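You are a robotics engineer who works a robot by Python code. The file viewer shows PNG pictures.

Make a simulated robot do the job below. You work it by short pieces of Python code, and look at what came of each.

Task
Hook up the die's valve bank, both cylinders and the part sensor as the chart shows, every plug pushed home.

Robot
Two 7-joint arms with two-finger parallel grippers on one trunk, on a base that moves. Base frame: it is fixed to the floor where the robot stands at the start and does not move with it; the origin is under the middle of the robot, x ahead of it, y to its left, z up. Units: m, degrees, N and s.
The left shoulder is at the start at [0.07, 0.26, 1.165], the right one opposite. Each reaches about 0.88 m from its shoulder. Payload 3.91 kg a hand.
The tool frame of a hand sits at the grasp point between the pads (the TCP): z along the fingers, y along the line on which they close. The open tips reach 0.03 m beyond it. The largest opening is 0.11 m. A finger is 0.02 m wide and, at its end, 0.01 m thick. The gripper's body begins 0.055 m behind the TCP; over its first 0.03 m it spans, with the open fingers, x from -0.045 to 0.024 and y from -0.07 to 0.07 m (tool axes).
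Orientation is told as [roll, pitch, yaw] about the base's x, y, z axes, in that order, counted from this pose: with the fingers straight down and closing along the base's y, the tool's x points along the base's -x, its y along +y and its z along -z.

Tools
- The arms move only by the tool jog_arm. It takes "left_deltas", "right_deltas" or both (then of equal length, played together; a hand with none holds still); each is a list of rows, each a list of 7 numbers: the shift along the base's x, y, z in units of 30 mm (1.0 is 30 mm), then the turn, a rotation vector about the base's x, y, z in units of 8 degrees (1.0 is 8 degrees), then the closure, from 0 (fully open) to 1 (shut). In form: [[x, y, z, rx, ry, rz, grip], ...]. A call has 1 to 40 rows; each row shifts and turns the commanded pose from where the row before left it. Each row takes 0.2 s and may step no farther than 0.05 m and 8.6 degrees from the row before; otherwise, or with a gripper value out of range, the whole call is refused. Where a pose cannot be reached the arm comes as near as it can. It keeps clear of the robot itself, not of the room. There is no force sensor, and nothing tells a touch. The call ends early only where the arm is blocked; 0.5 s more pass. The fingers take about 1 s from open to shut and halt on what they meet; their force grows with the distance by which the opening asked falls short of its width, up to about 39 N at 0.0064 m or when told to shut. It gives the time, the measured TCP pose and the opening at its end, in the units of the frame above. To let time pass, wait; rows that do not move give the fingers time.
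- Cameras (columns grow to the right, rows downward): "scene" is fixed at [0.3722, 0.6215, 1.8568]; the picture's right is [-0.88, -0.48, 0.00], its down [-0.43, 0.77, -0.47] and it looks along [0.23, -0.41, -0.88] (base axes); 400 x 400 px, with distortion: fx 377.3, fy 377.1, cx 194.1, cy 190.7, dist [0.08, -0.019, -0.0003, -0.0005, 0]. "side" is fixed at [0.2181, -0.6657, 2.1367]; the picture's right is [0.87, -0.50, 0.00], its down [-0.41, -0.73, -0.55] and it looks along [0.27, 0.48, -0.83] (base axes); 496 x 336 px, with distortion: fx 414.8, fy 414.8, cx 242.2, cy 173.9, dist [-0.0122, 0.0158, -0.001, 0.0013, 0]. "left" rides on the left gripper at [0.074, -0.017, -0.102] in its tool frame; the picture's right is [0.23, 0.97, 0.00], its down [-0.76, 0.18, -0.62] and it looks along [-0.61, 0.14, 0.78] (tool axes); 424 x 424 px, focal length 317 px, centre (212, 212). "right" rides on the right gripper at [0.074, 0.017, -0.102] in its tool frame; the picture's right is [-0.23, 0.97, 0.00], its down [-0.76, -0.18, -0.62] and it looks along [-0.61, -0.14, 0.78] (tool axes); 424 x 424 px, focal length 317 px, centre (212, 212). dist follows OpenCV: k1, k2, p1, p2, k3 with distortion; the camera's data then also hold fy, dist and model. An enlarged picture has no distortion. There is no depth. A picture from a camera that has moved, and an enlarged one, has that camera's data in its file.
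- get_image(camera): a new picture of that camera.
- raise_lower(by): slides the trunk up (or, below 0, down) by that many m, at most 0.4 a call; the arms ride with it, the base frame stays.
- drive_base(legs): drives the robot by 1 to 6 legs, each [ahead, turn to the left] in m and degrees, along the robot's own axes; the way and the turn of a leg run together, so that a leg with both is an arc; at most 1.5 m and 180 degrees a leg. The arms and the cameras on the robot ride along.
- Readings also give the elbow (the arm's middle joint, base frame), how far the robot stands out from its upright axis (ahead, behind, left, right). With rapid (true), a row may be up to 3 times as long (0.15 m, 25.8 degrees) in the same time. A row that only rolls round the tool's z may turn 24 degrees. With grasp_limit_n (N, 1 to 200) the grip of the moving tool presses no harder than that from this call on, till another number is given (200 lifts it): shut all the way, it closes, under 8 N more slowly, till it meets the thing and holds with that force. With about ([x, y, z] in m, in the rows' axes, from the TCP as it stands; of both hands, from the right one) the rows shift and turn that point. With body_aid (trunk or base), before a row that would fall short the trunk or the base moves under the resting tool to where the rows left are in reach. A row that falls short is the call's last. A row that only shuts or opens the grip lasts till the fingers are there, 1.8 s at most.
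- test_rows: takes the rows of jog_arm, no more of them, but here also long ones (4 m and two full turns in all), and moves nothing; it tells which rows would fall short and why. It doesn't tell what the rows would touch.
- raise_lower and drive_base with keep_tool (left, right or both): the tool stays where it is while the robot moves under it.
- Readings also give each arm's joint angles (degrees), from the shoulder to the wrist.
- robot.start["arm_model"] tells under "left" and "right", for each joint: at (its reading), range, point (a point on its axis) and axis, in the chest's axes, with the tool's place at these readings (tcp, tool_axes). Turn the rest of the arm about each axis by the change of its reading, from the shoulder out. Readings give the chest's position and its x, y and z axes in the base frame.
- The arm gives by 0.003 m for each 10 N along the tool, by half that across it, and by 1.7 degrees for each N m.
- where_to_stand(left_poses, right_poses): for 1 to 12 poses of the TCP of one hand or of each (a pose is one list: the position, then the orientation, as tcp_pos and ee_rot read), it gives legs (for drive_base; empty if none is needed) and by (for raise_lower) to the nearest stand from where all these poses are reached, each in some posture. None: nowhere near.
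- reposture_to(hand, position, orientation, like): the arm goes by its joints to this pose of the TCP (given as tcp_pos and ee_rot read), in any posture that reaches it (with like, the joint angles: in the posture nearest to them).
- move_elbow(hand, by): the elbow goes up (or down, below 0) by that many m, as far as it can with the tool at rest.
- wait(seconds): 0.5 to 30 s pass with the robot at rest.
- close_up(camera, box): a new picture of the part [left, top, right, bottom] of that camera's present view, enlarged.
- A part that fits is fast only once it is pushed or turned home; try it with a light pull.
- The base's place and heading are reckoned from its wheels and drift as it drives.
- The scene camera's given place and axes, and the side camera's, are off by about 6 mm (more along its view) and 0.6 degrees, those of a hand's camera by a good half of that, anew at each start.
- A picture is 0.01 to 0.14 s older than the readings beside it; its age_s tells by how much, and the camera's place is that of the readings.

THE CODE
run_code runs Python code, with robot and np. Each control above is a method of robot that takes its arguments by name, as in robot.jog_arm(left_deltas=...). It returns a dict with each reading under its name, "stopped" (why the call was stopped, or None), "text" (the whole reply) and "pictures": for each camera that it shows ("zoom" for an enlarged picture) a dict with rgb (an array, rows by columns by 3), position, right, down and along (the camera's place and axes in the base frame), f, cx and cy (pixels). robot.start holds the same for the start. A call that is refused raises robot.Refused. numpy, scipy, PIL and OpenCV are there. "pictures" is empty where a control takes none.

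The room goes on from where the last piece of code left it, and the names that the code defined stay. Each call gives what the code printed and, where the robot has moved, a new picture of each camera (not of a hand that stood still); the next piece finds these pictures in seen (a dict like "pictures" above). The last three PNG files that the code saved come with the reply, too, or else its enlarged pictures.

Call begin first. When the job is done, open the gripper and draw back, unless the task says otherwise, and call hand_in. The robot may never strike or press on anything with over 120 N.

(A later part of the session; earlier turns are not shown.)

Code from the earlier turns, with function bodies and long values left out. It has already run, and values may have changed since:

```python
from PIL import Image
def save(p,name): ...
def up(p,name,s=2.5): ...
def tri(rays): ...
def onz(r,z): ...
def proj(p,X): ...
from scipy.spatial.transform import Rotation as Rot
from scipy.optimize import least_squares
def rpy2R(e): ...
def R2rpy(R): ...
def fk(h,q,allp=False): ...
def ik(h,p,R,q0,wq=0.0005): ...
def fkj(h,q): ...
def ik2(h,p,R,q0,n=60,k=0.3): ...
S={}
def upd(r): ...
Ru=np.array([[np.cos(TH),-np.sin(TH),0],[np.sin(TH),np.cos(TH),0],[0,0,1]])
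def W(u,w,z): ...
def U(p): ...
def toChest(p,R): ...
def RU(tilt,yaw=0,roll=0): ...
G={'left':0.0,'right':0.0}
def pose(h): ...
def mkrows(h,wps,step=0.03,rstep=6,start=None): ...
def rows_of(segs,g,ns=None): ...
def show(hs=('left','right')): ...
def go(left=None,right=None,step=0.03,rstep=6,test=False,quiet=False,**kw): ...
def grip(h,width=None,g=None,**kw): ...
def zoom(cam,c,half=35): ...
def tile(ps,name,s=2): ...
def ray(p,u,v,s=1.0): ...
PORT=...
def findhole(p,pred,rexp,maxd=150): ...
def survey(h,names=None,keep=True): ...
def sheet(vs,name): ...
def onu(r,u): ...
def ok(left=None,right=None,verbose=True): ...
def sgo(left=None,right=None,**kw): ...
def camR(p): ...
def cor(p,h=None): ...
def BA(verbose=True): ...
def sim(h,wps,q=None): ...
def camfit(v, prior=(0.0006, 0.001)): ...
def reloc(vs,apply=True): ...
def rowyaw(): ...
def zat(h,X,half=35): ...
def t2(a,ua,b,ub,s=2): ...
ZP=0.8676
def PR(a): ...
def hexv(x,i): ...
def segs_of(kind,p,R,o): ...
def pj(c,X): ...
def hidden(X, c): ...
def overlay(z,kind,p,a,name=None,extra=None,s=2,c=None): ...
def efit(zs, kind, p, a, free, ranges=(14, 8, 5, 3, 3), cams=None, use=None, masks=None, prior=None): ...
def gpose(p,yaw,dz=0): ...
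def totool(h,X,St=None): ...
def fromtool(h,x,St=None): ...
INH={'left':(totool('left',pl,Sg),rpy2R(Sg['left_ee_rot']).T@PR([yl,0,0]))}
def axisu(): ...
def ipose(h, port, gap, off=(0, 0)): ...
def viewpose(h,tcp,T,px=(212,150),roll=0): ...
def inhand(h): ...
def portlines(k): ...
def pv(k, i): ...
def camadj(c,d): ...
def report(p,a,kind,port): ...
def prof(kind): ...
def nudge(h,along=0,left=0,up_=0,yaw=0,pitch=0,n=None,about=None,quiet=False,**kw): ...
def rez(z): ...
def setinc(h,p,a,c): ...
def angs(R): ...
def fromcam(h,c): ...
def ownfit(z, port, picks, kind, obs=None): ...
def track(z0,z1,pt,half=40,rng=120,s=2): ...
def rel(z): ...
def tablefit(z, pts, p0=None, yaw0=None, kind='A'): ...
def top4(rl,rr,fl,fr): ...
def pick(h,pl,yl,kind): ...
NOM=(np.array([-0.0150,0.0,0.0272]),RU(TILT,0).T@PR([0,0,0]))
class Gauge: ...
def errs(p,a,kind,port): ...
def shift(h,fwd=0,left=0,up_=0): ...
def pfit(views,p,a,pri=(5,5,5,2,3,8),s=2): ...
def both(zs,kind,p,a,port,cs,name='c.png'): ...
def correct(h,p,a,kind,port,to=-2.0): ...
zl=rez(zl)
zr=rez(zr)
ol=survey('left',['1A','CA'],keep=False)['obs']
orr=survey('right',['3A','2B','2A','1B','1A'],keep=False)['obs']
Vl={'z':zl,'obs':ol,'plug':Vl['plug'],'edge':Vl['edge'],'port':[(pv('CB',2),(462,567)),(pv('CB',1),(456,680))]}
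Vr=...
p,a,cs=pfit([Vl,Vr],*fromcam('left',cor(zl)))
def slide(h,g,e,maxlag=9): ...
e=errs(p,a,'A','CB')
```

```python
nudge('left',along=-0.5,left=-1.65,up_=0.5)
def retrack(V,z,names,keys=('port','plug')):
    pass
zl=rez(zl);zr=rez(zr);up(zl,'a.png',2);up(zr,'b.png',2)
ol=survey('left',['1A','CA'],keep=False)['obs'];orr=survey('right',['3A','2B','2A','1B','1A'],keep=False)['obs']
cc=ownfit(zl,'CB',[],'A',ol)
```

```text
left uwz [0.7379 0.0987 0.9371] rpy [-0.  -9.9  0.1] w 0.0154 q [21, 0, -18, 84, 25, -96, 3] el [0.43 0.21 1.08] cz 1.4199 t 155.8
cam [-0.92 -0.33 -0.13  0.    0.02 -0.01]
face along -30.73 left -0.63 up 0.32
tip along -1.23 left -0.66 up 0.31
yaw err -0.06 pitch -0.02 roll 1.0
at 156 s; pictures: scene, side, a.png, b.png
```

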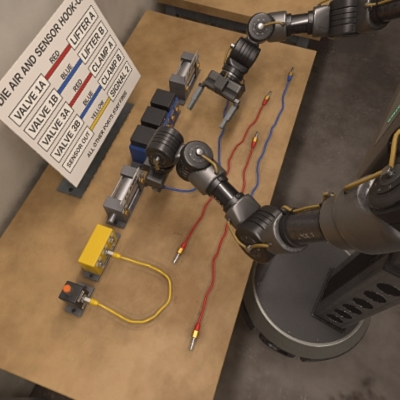

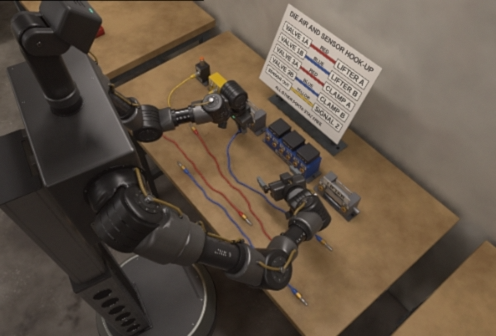

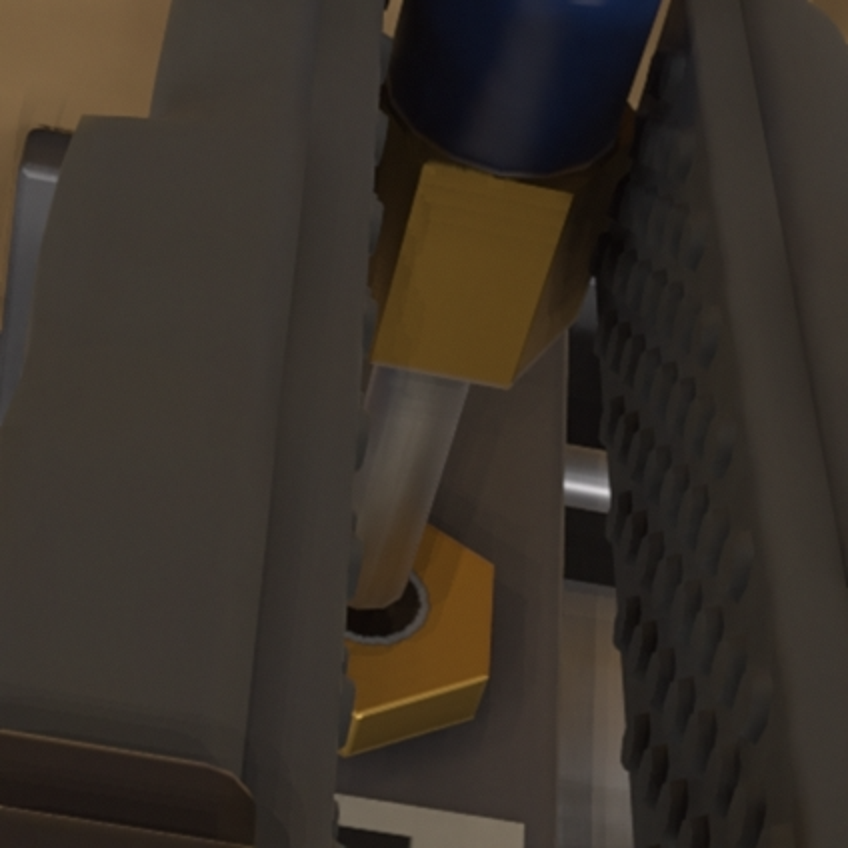

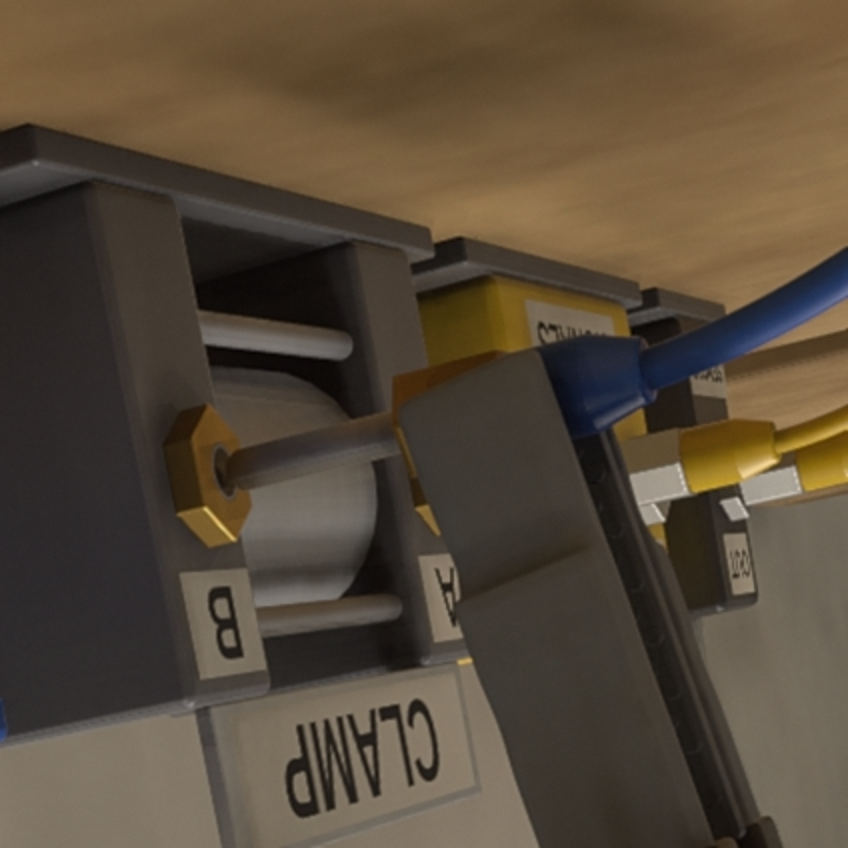

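```python
p,a=fromcam('left',cc)
g=Gauge(zr,cs[1],p,a,'CB',(360,760),(596,384));slide('left',g,(0,-0.3,0))
tile([rez(zl),g.z],'a.png')
```

```text
cmd 1.0 gap 30.53 lag 0.8 dz -0.42 flex -0.1 q 0.99 0.99
cmd 6.0 gap 26.11 lag 1.4 dz -0.26 flex -0.3 q 0.99 0.99
cmd 11.0 gap 20.55 lag 0.8 dz -0.39 flex -0.6 q 0.98 0.98
cmd 16.0 gap 16.41 lag 1.7 dz -0.52 flex -3.3 q 0.98 0.96
cmd 21.0 gap 12.23 lag 2.5 dz -0.14 flex -3.8 q 0.72 0.91
cmd 26.0 gap 10.28 lag 5.5 dz 0.16 flex -10.0 q 0.61 0.92
cmd 31.0 gap 10.28 lag 10.5 dz -2.13 flex -45.0 q 0.26 0.85
at 161 s; pictures: scene, left, side, a.png
```

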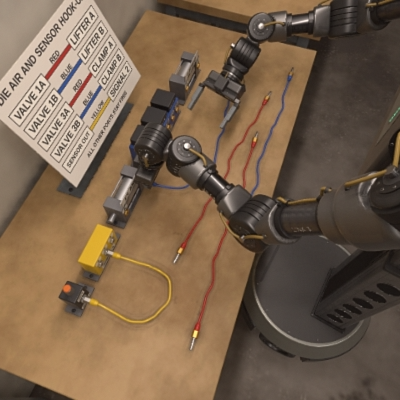

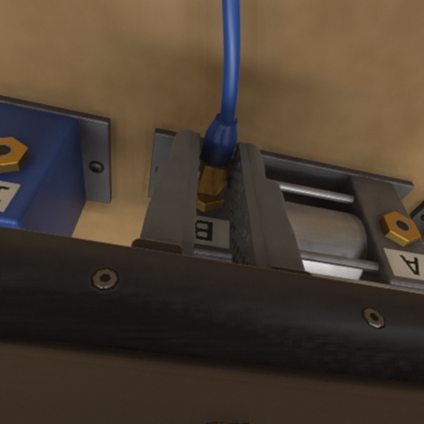

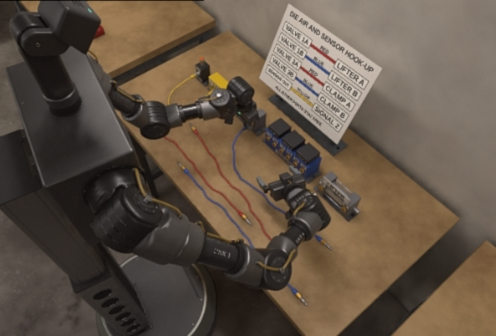

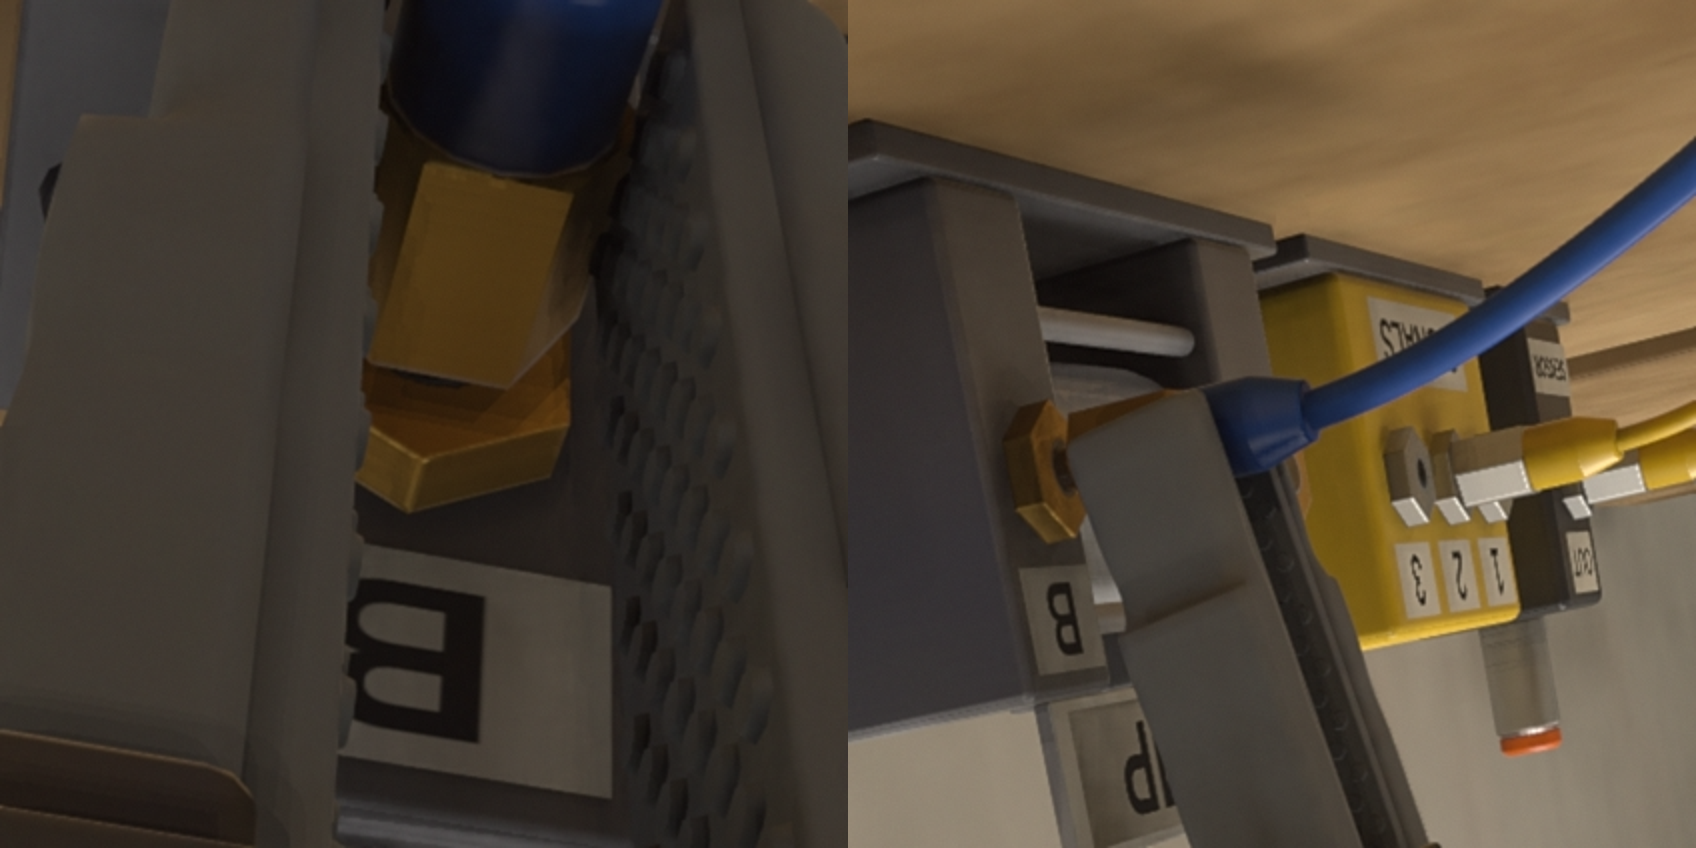

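```python
g.lab=np.array([90.,160.]);g.read()
def finish(h,g,maxlag=11):
    last=g.gap;still=0
    for i in range(10):
        g.step(h,2.5)
        still=still+1 if last-g.gap<0.2 else 0;last=g.gap
        if g.lag>maxlag or (still>=2 and g.gap<1.5):break
finish('left',g)
tile([rez(zl),g.z],'a.png')
```

```text
cmd 31.0 gap 4.29 lag 4.6 dz 0.21 flex -9.1 q 0.98 0.85
cmd 33.5 gap 1.42 lag 4.2 dz 0.17 flex -9.0 q 0.98 0.84
cmd 36.0 gap 0.08 lag 5.3 dz 0.21 flex -11.0 q 0.98 0.81
cmd 38.5 gap 0.01 lag 7.8 dz 0.29 flex -15.7 q 0.98 0.83
cmd 41.0 gap -0.05 lag 10.2 dz 0.40 flex -21.1 q 0.98 0.80
at 164 s; pictures: scene, left, side, a.png
```

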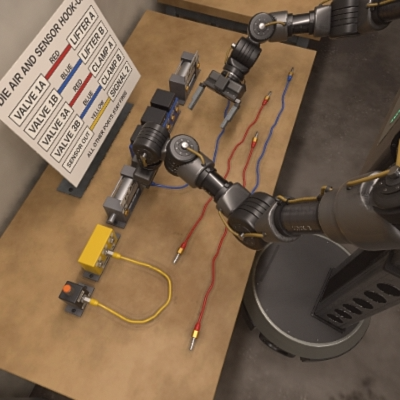

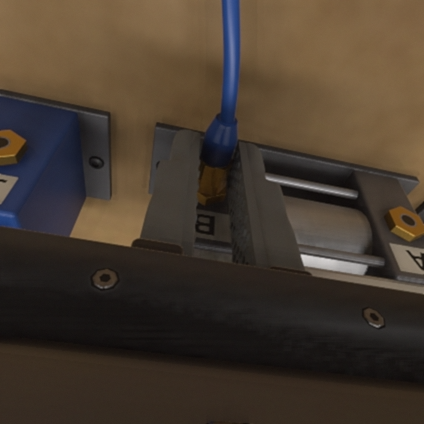

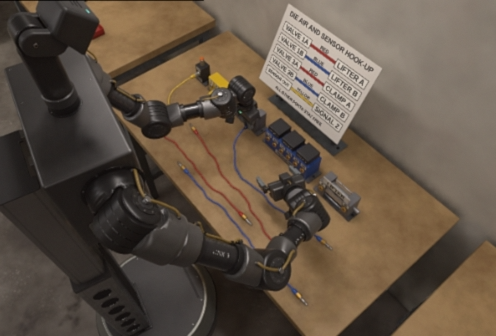

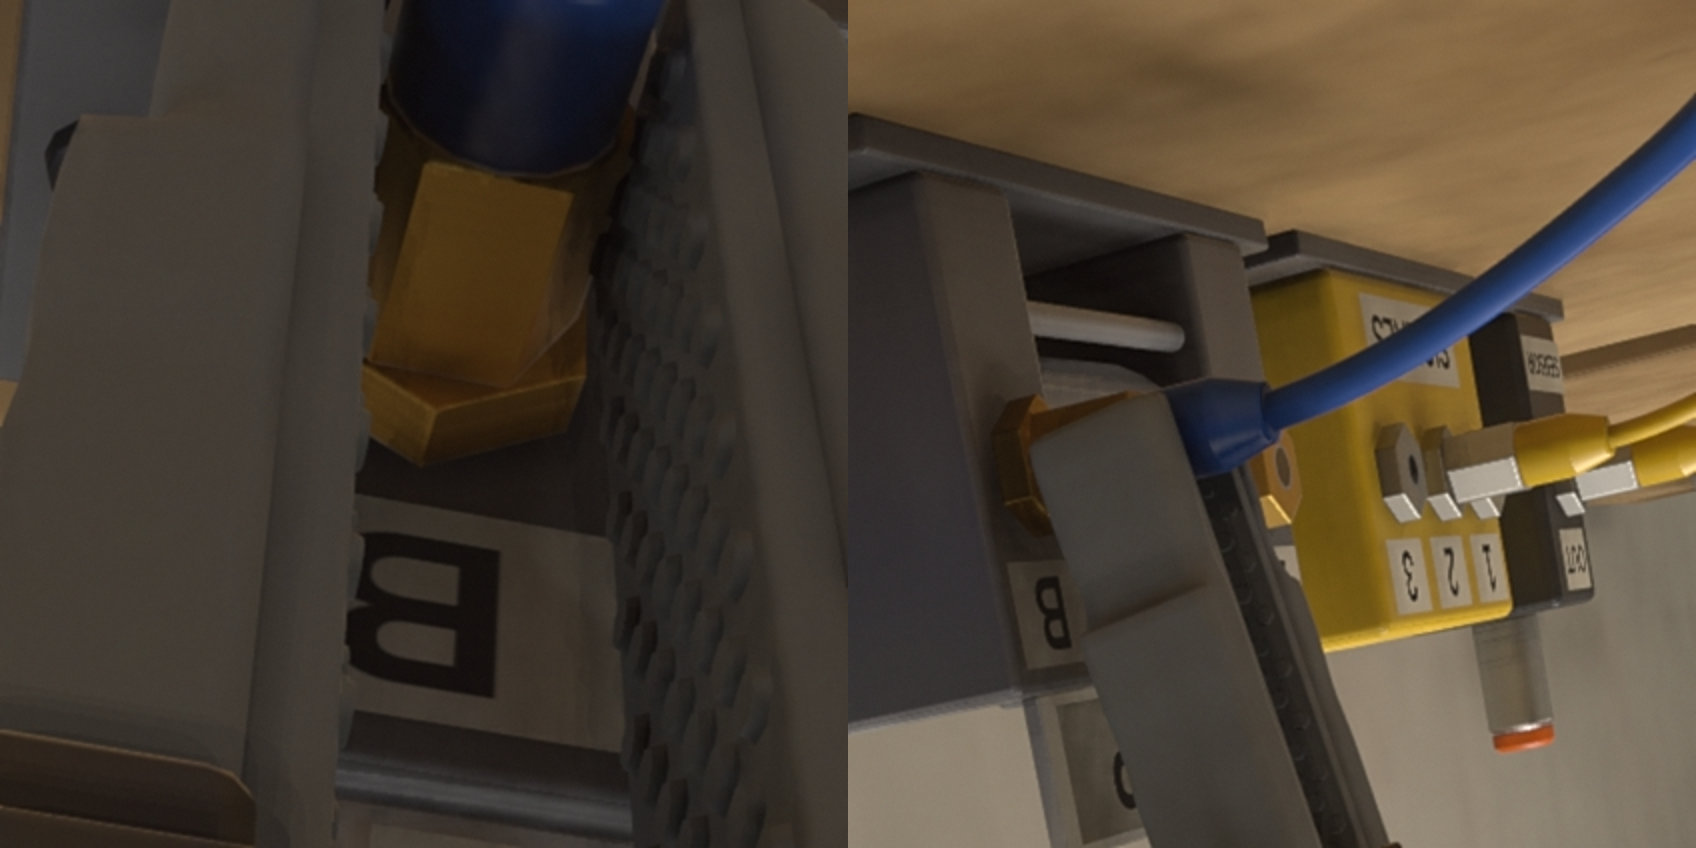

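```python
def letgo(h,g,port,name='b.png'):
    g0=g.gap
    g.step(h,-g.lag-2.5)
    if g.gap>g0+0.8: print('PULLED OUT');return False
    g.step(h,5);g.step(h,-g.lag)
    grip(h,0.027)
    p,R=pose(h);go(**{h:[(p+W(-0.004,0,0.018),R),(p+W(-0.02,0,0.04),RU(20,rowyaw()))]},step=0.012);g.read()
    tile([zat(h,PORT[port]-0.01*axisu(),45),g.z],name);return True
letgo('left',g,'CB')
zs=robot.close_up(camera='side',box=[250,180,370,300])['pictures']['zoom'];up(zs,'a.png',2)
```

```text
cmd 28.3 gap 0.36 lag -2.1 dz -0.66 flex 6.7 q 0.98 0.89
cmd 33.3 gap 0.29 lag 2.8 dz -0.18 flex -7.5 q 0.98 0.86
cmd 30.4 gap 0.51 lag 0.2 dz -0.44 flex 2.4 q 0.98 0.85
left width 0.0272
left uwz [0.7483 0.0965 0.9751] rpy [ -0.2 -20.    0.4] w 0.0272 q [20, 5, -24, 93, 26, -93, 7] el [0.42 0.23 1.08] cz 1.4188 t 168.7
cmd 30.4 gap 40.63 lag 40.3 dz 45.34 flex -1.1 q 0.99 0.73
at 169 s; pictures: scene, left, side, b.png, a.png
```

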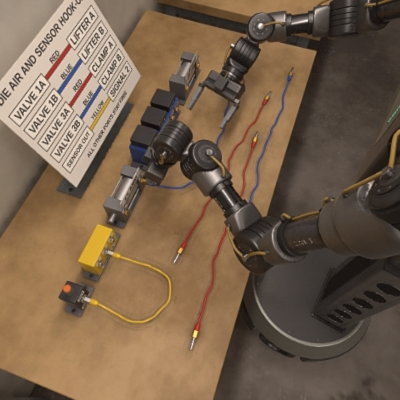

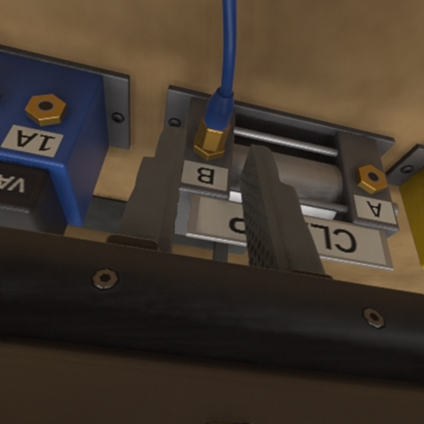

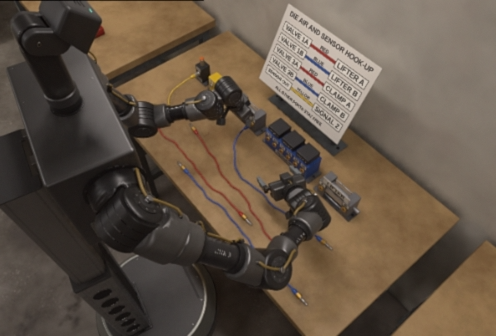

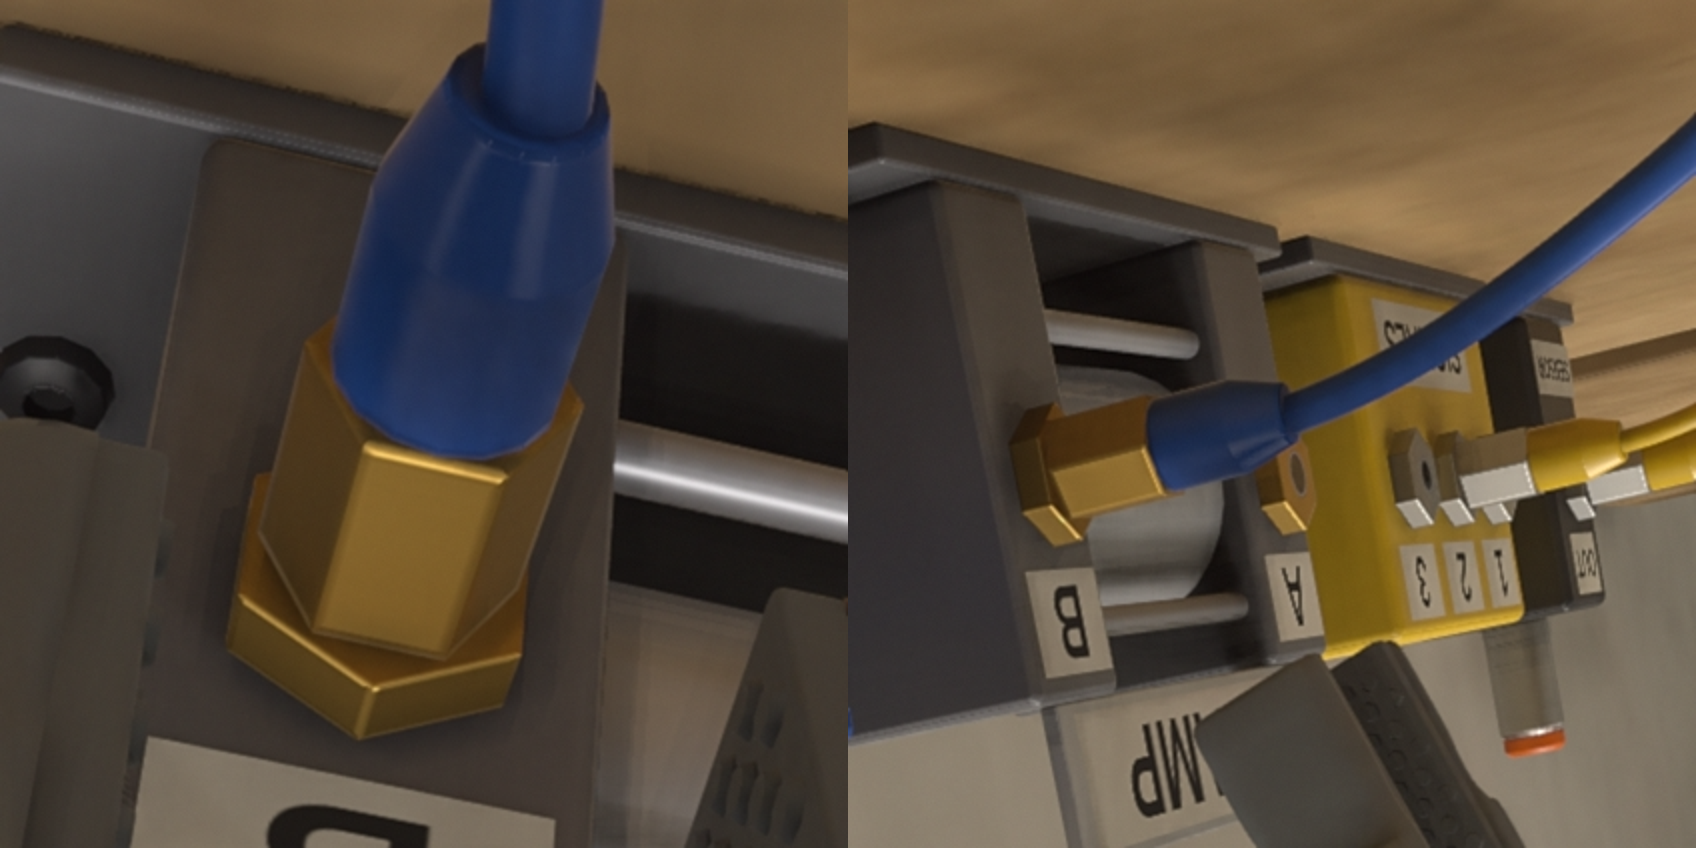

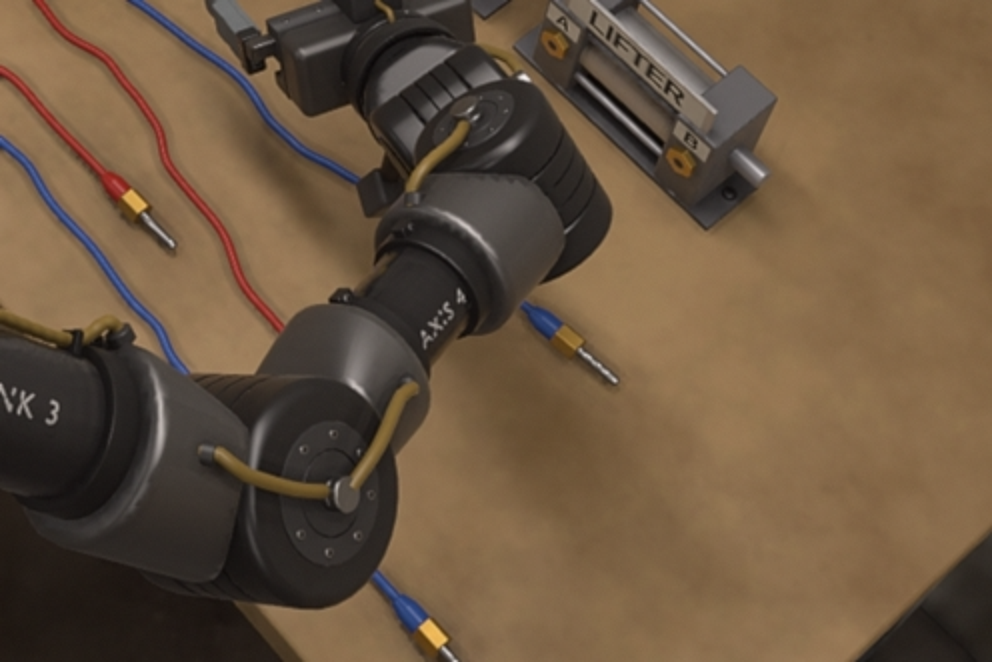

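```python
A=U(onz(ray(zs,578,350,2),ZP));B=U(onz(ray(zs,617,381,2),ZP));print(A,B,np.degrees(np.arctan2(*(B-A)[1::-1])))
def tyaw(R):
    e=R2rpy(Ru.T@R);return -e[1],e[2]
def route(h,goal,then=(),tries=40,umax=0.68,seed=0):
    rs=np.random.RandomState(seed);p0,R0_=pose(h);a0=np.r_[U(p0),tyaw(R0_)];a1=np.r_[U(goal[0]),tyaw(goal[1])];sg=1 if h=='left' else -1
    for k in range(tries):
        wp=[]
        for t in(0.25,0.5,0.75):
            m=a0+(a1-a0)*t;sc=0 if k==0 else min(1,0.3+k/15)
            m=m+sc*rs.randn(5)*[0.02,0.06,0.0,10,20]
            m[3]=np.clip(m[3],12,72);m[0]=min(m[0],umax);m[2]=max(m[2],0.945+0.04*min(1,(m[3]-10)/35))
            wp.append((W(*m[:3]),RU(m[3],m[4])))
        wp.append(goal)
        if ok(**{h:wp+list(then)},verbose=False):
            print('route',k,[(np.round(U(p),2).tolist(),np.round(tyaw(R)).tolist()) for p,R in wp]);return wp
    print('no route');ok(**{h:wp+list(then)})
def reached(h,goal,tol=0.004):
    p,R=pose(h);e=np.linalg.norm(p-goal[0]);er=np.degrees(np.linalg.norm(Rot.from_matrix(R@goal[1].T).as_rotvec()))
    if e>tol or er>2:print('SHORT',h,round(e,4),round(er,1));return False
    return True
def rgo(h,goal,**kw):
    wp=route(h,goal,**kw)
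    if not wp:return False
    go(**{h:wp});return reached(h,goal)
sgo([(W(0.68,0.16,1.0),RU(40,0))],[(W(0.60,-0.25,1.0),RU(58,45))])
r=upd(robot.drive_base(legs=[[0,12]]));show();print(S['robot x, y, heading'])
```

```text
[ 0.6741 -0.426   0.8676] [ 0.678  -0.4547  0.8676] -82.24419195024002
left uwz [0.6787 0.1628 0.9994] rpy [  0.3 -39.9  -0.2] w 0.0272 q [14, 32, -51, 118, 38, -81, 28] el [0.39 0.41 1.1 ] cz 1.4194 t 170.9
right uwz [ 0.5979 -0.2491  1.0004] rpy [ -0.4 -57.8  45.2] w 0.1101 q [14, 41, -35, 108, -36, -16, 42] el [ 0.23 -0.52  1.14] cz 1.4194 t 170.9
left uwz [0.6325 0.2671 1.0011] rpy [  0.3 -40.   11.6] w 0.0272 q [14, 32, -51, 118, 38, -81, 28] el [0.3  0.45 1.1 ] cz 1.4186 t 172.8
right uwz [ 0.6403 -0.1525  1.0008] rpy [ -0.3 -57.9  57.1] w 0.1101 q [14, 41, -35, 108, -36, -16, 42] el [ 0.34 -0.49  1.14] cz 1.4186 t 172.8
[0.1476, 0.0257, 11.1]
at 173 s; pictures: scene, right, left, side
```

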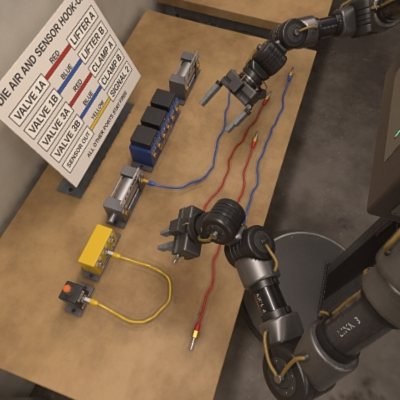

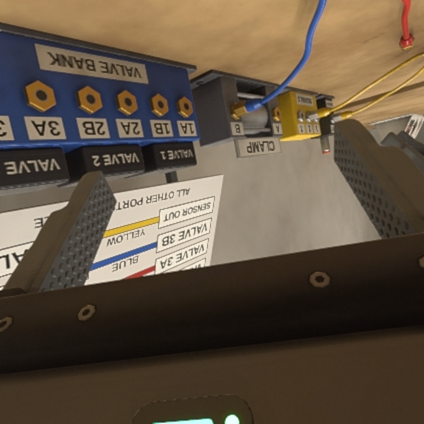

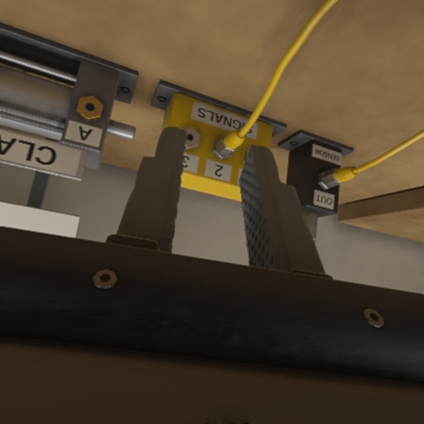

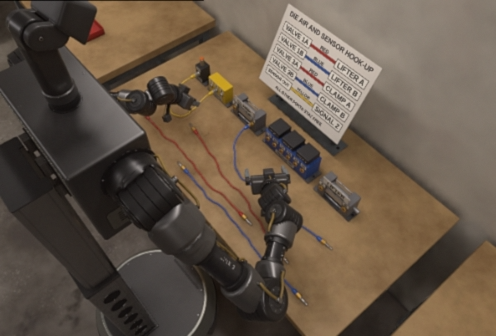

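```python
USED={'SE','S2','CB'}
def free(): return [k for k in PORT if k not in USED]
vs=[survey('left',free(),keep=False),survey('right',free(),keep=False)];print([list(v['obs']) for v in vs]);reloc(vs);print(rowyaw())
G['right']=1-0.032/0.11
pg=gpose(W(0.673,-0.421,ZP),-83,0.04)
if rgo('right',pg,then=[gpose(W(0.673,-0.421,ZP),-83,0)]):
    z1=zat('right',W(0.673,-0.421,ZP),75);up(z1,'a.png',2)
G['left']=0
vp=viewpose('left',W(0.675,0.08,0.975),PORT['3B'],(212,130));print(tyaw(vp[1]))
rgo('left',vp)
```

```text
[['CA', 'S3'], ['3A', '2B', '2A', '1B', '1A']]
reloc mm [ 0.293  -0.8164] deg -0.06448937510923253 cost 3.6130009520337483
0.30825873042043184
route 0 [([0.65, -0.22, 0.98], [46.0, 22.0]), ([0.66, -0.28, 0.97], [34.0, -13.0]), ([0.66, -0.34, 0.96], [22.0, -48.0]), ([0.67, -0.4, 0.93], [10.0, -83.0])]
right uwz [ 0.6714 -0.4012  0.9317] rpy [  0.2 -10.  -83.2] w 0.0318 q [16, 10, 13, 87, -18, -102, 88] el [ 0.36 -0.32  1.07] cz 1.4186 t 178.8
(np.float64(58.894603322611815), np.float64(-70.58991567834715))
route 0 [([0.64, 0.22, 0.99], [45.0, -9.0]), ([0.65, 0.17, 0.99], [49.0, -29.0]), ([0.66, 0.13, 0.98], [54.0, -50.0]), ([0.68, 0.08, 0.98], [59.0, -71.0])]
left uwz [0.6763 0.0812 0.974 ] rpy [ -0.2 -58.9 -70.4] w 0.1101 q [21, 11, -12, 80, -70, -21, 15] el [0.37 0.34 1.08] cz 1.4194 t 182.5
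at 182 s; pictures: scene, right, left, side, a.png
```

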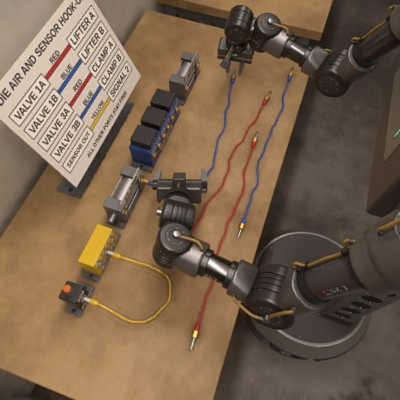

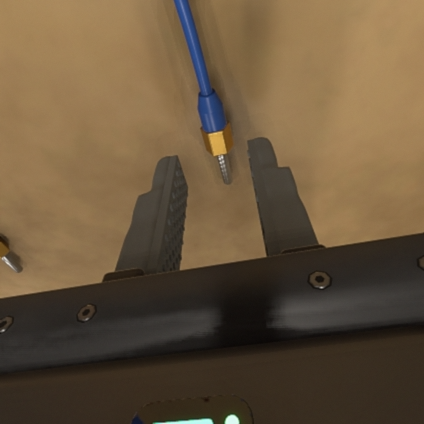

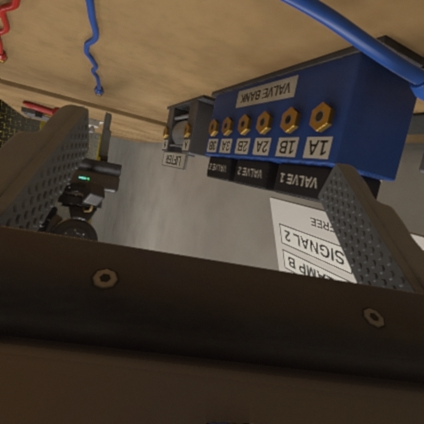

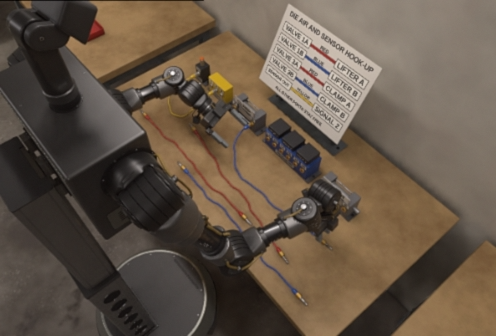

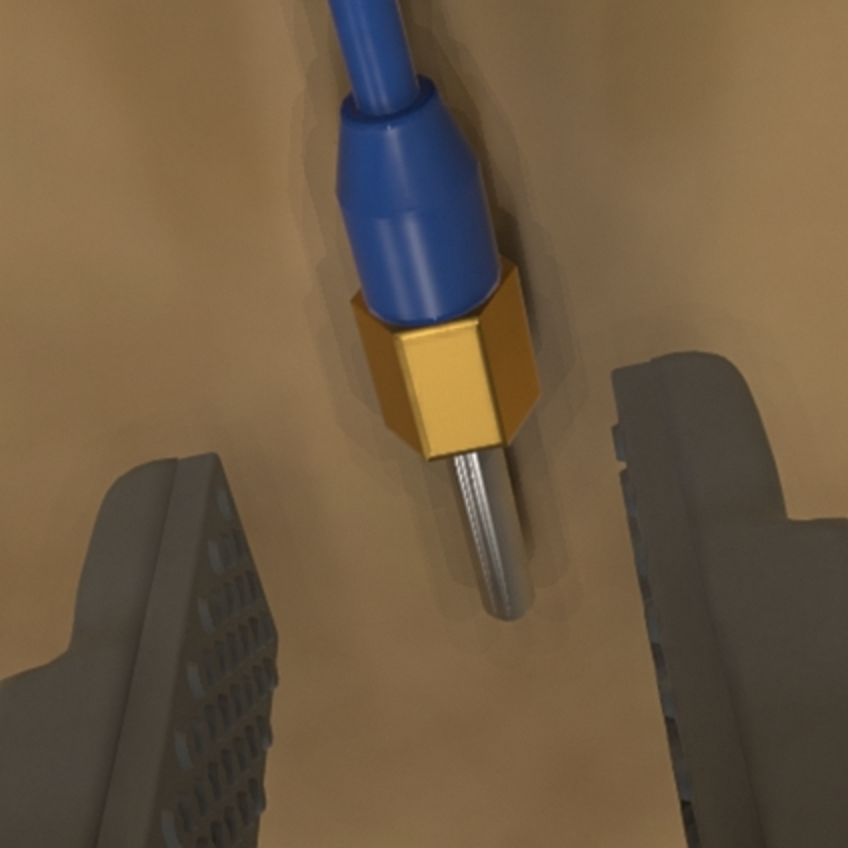

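```python
FWD=0.0195
pl,yl=tablefit(z1,top4((394,333),(481,318),(427,461),(507,445))+[((-0.0358,0,0),(388,98)),((0.0285,0,0),(508,603))])
z1=pick('right',pl,yl,'A')
up(zat('left',pl,35),'b.png',2)
```

```text
plug [ 677.  -420.1  -83.6] res [ 0.5 -0.2 -2.6 -2.6  1.1  1.1 -0.2  1.5  0.6 -1.7  0.8  3.6]
right uwz [ 0.6747 -0.4005  0.893 ] rpy [  0.2 -10.2 -83.5] w 0.0318 q [16, 12, 10, 80, -17, -95, 90] el [ 0.36 -0.33  1.07] cz 1.4196 t 184.3
at 184 s; pictures: scene, right, side, a.png, b.png
```

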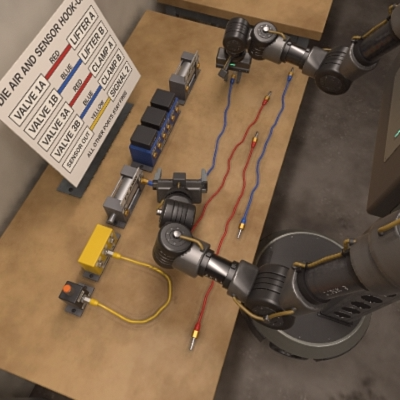

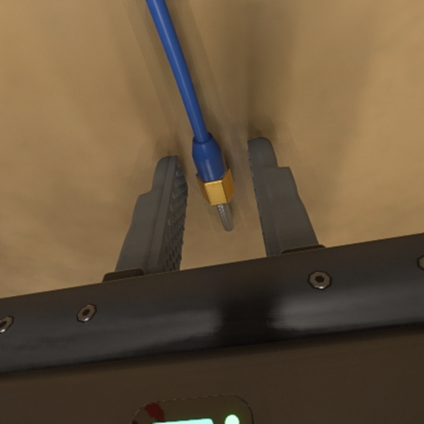

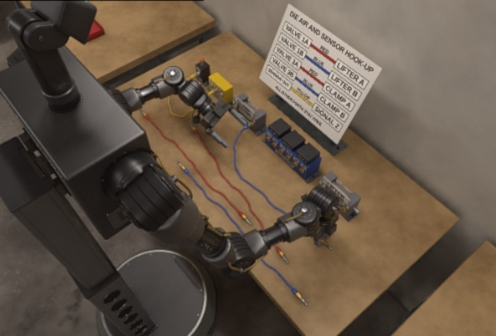

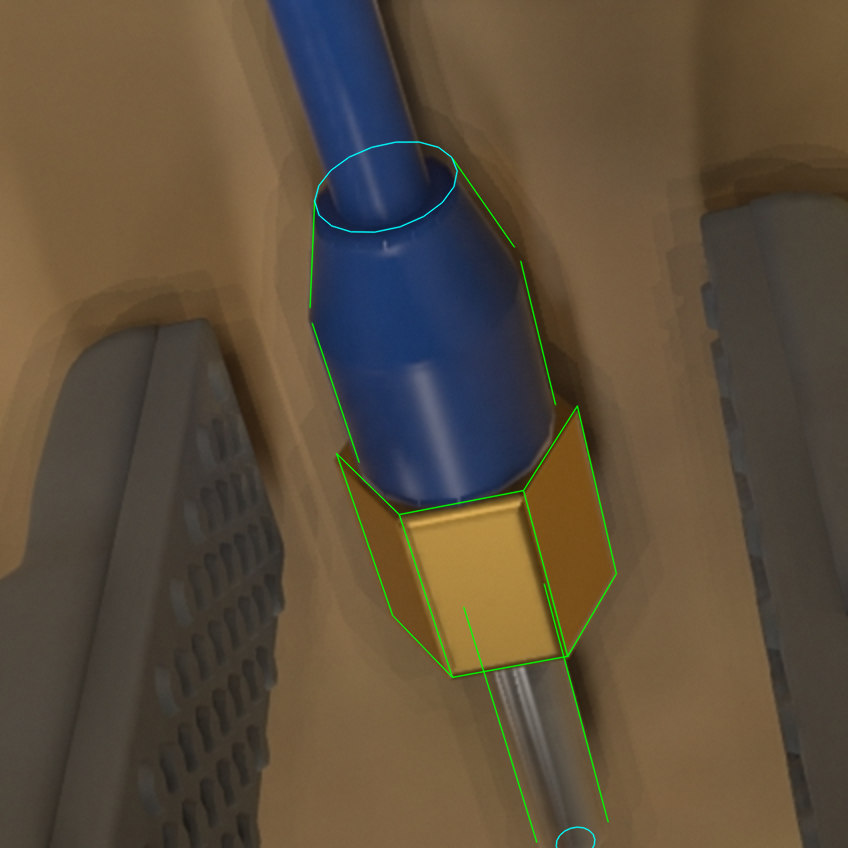

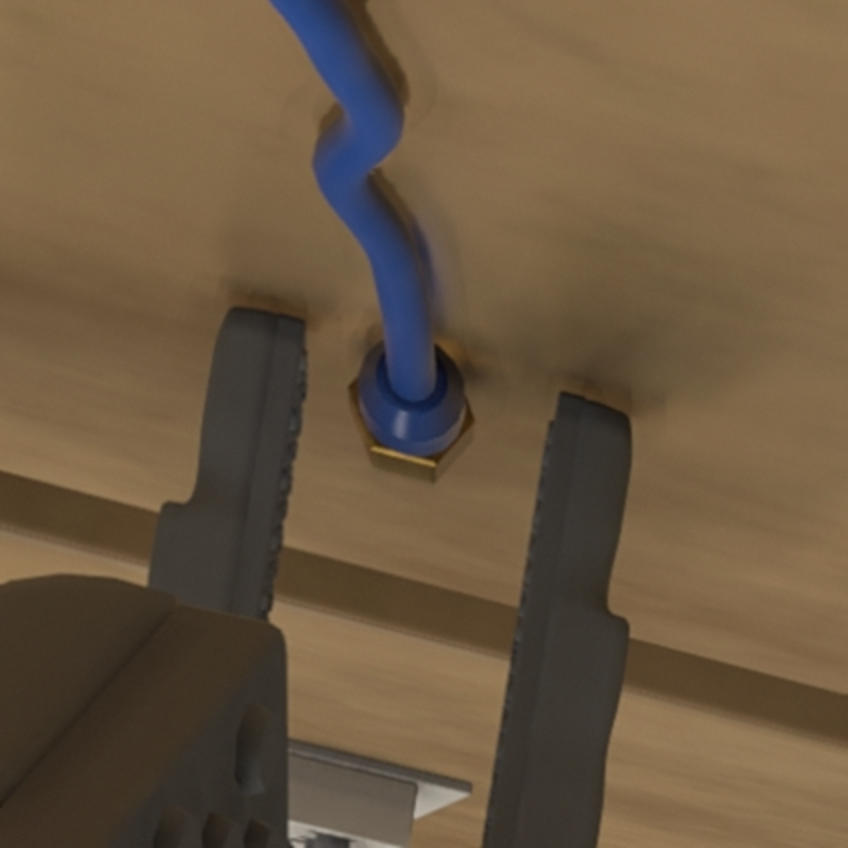

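```python
shift('right',up_=-0.6)
grip('right',g=1.0);INH['right']=(np.array([-0.0160,0.0,0.0280]),NOM[1]);up(rez(z1),'c.png',2)
p,R=pose('right')
wp=[(p+W(0,0.003,0.04),R),(W(0.685,-0.30,0.935),RU(10,-50)),(W(0.695,-0.21,0.935),RU(10,-15)),ipose('right','3B',0.06)]
if ok(None,wp+[ipose('right','3B',-0.01)]):
    go(None,wp,step=0.02);go(None,[ipose('right','3B',0.040)],step=0.012)
    zo=zoom('right',(219,205),55);zv=zat('left',PORT['3B']-0.034*axisu(),50);up(zo,'a.png',2);up(zv,'b.png',2)
```

```text
right uwz [ 0.6749 -0.4004  0.8925] rpy [  0.2 -10.2 -83.5] w 0.0318 q [16, 12, 10, 80, -17, -95, 90] el [ 0.37 -0.34  1.07] cz 1.4196 t 184.8
right width 0.0154
right uwz [ 0.7093 -0.1804  0.9331] rpy [  0.1 -10.    0. ] w 0.0154 q [21, -3, 4, 83, -49, -96, 47] el [ 0.39 -0.23  1.08] cz 1.4198 t 189.6
right uwz [ 0.7276 -0.1783  0.9346] rpy [-0.1 -9.7  0.1] w 0.0154 q [24, -2, 2, 78, -48, -94, 48] el [ 0.41 -0.24  1.09] cz 1.4198 t 190.8
at 191 s; pictures: scene, right, side, c.png, a.png, b.png
```

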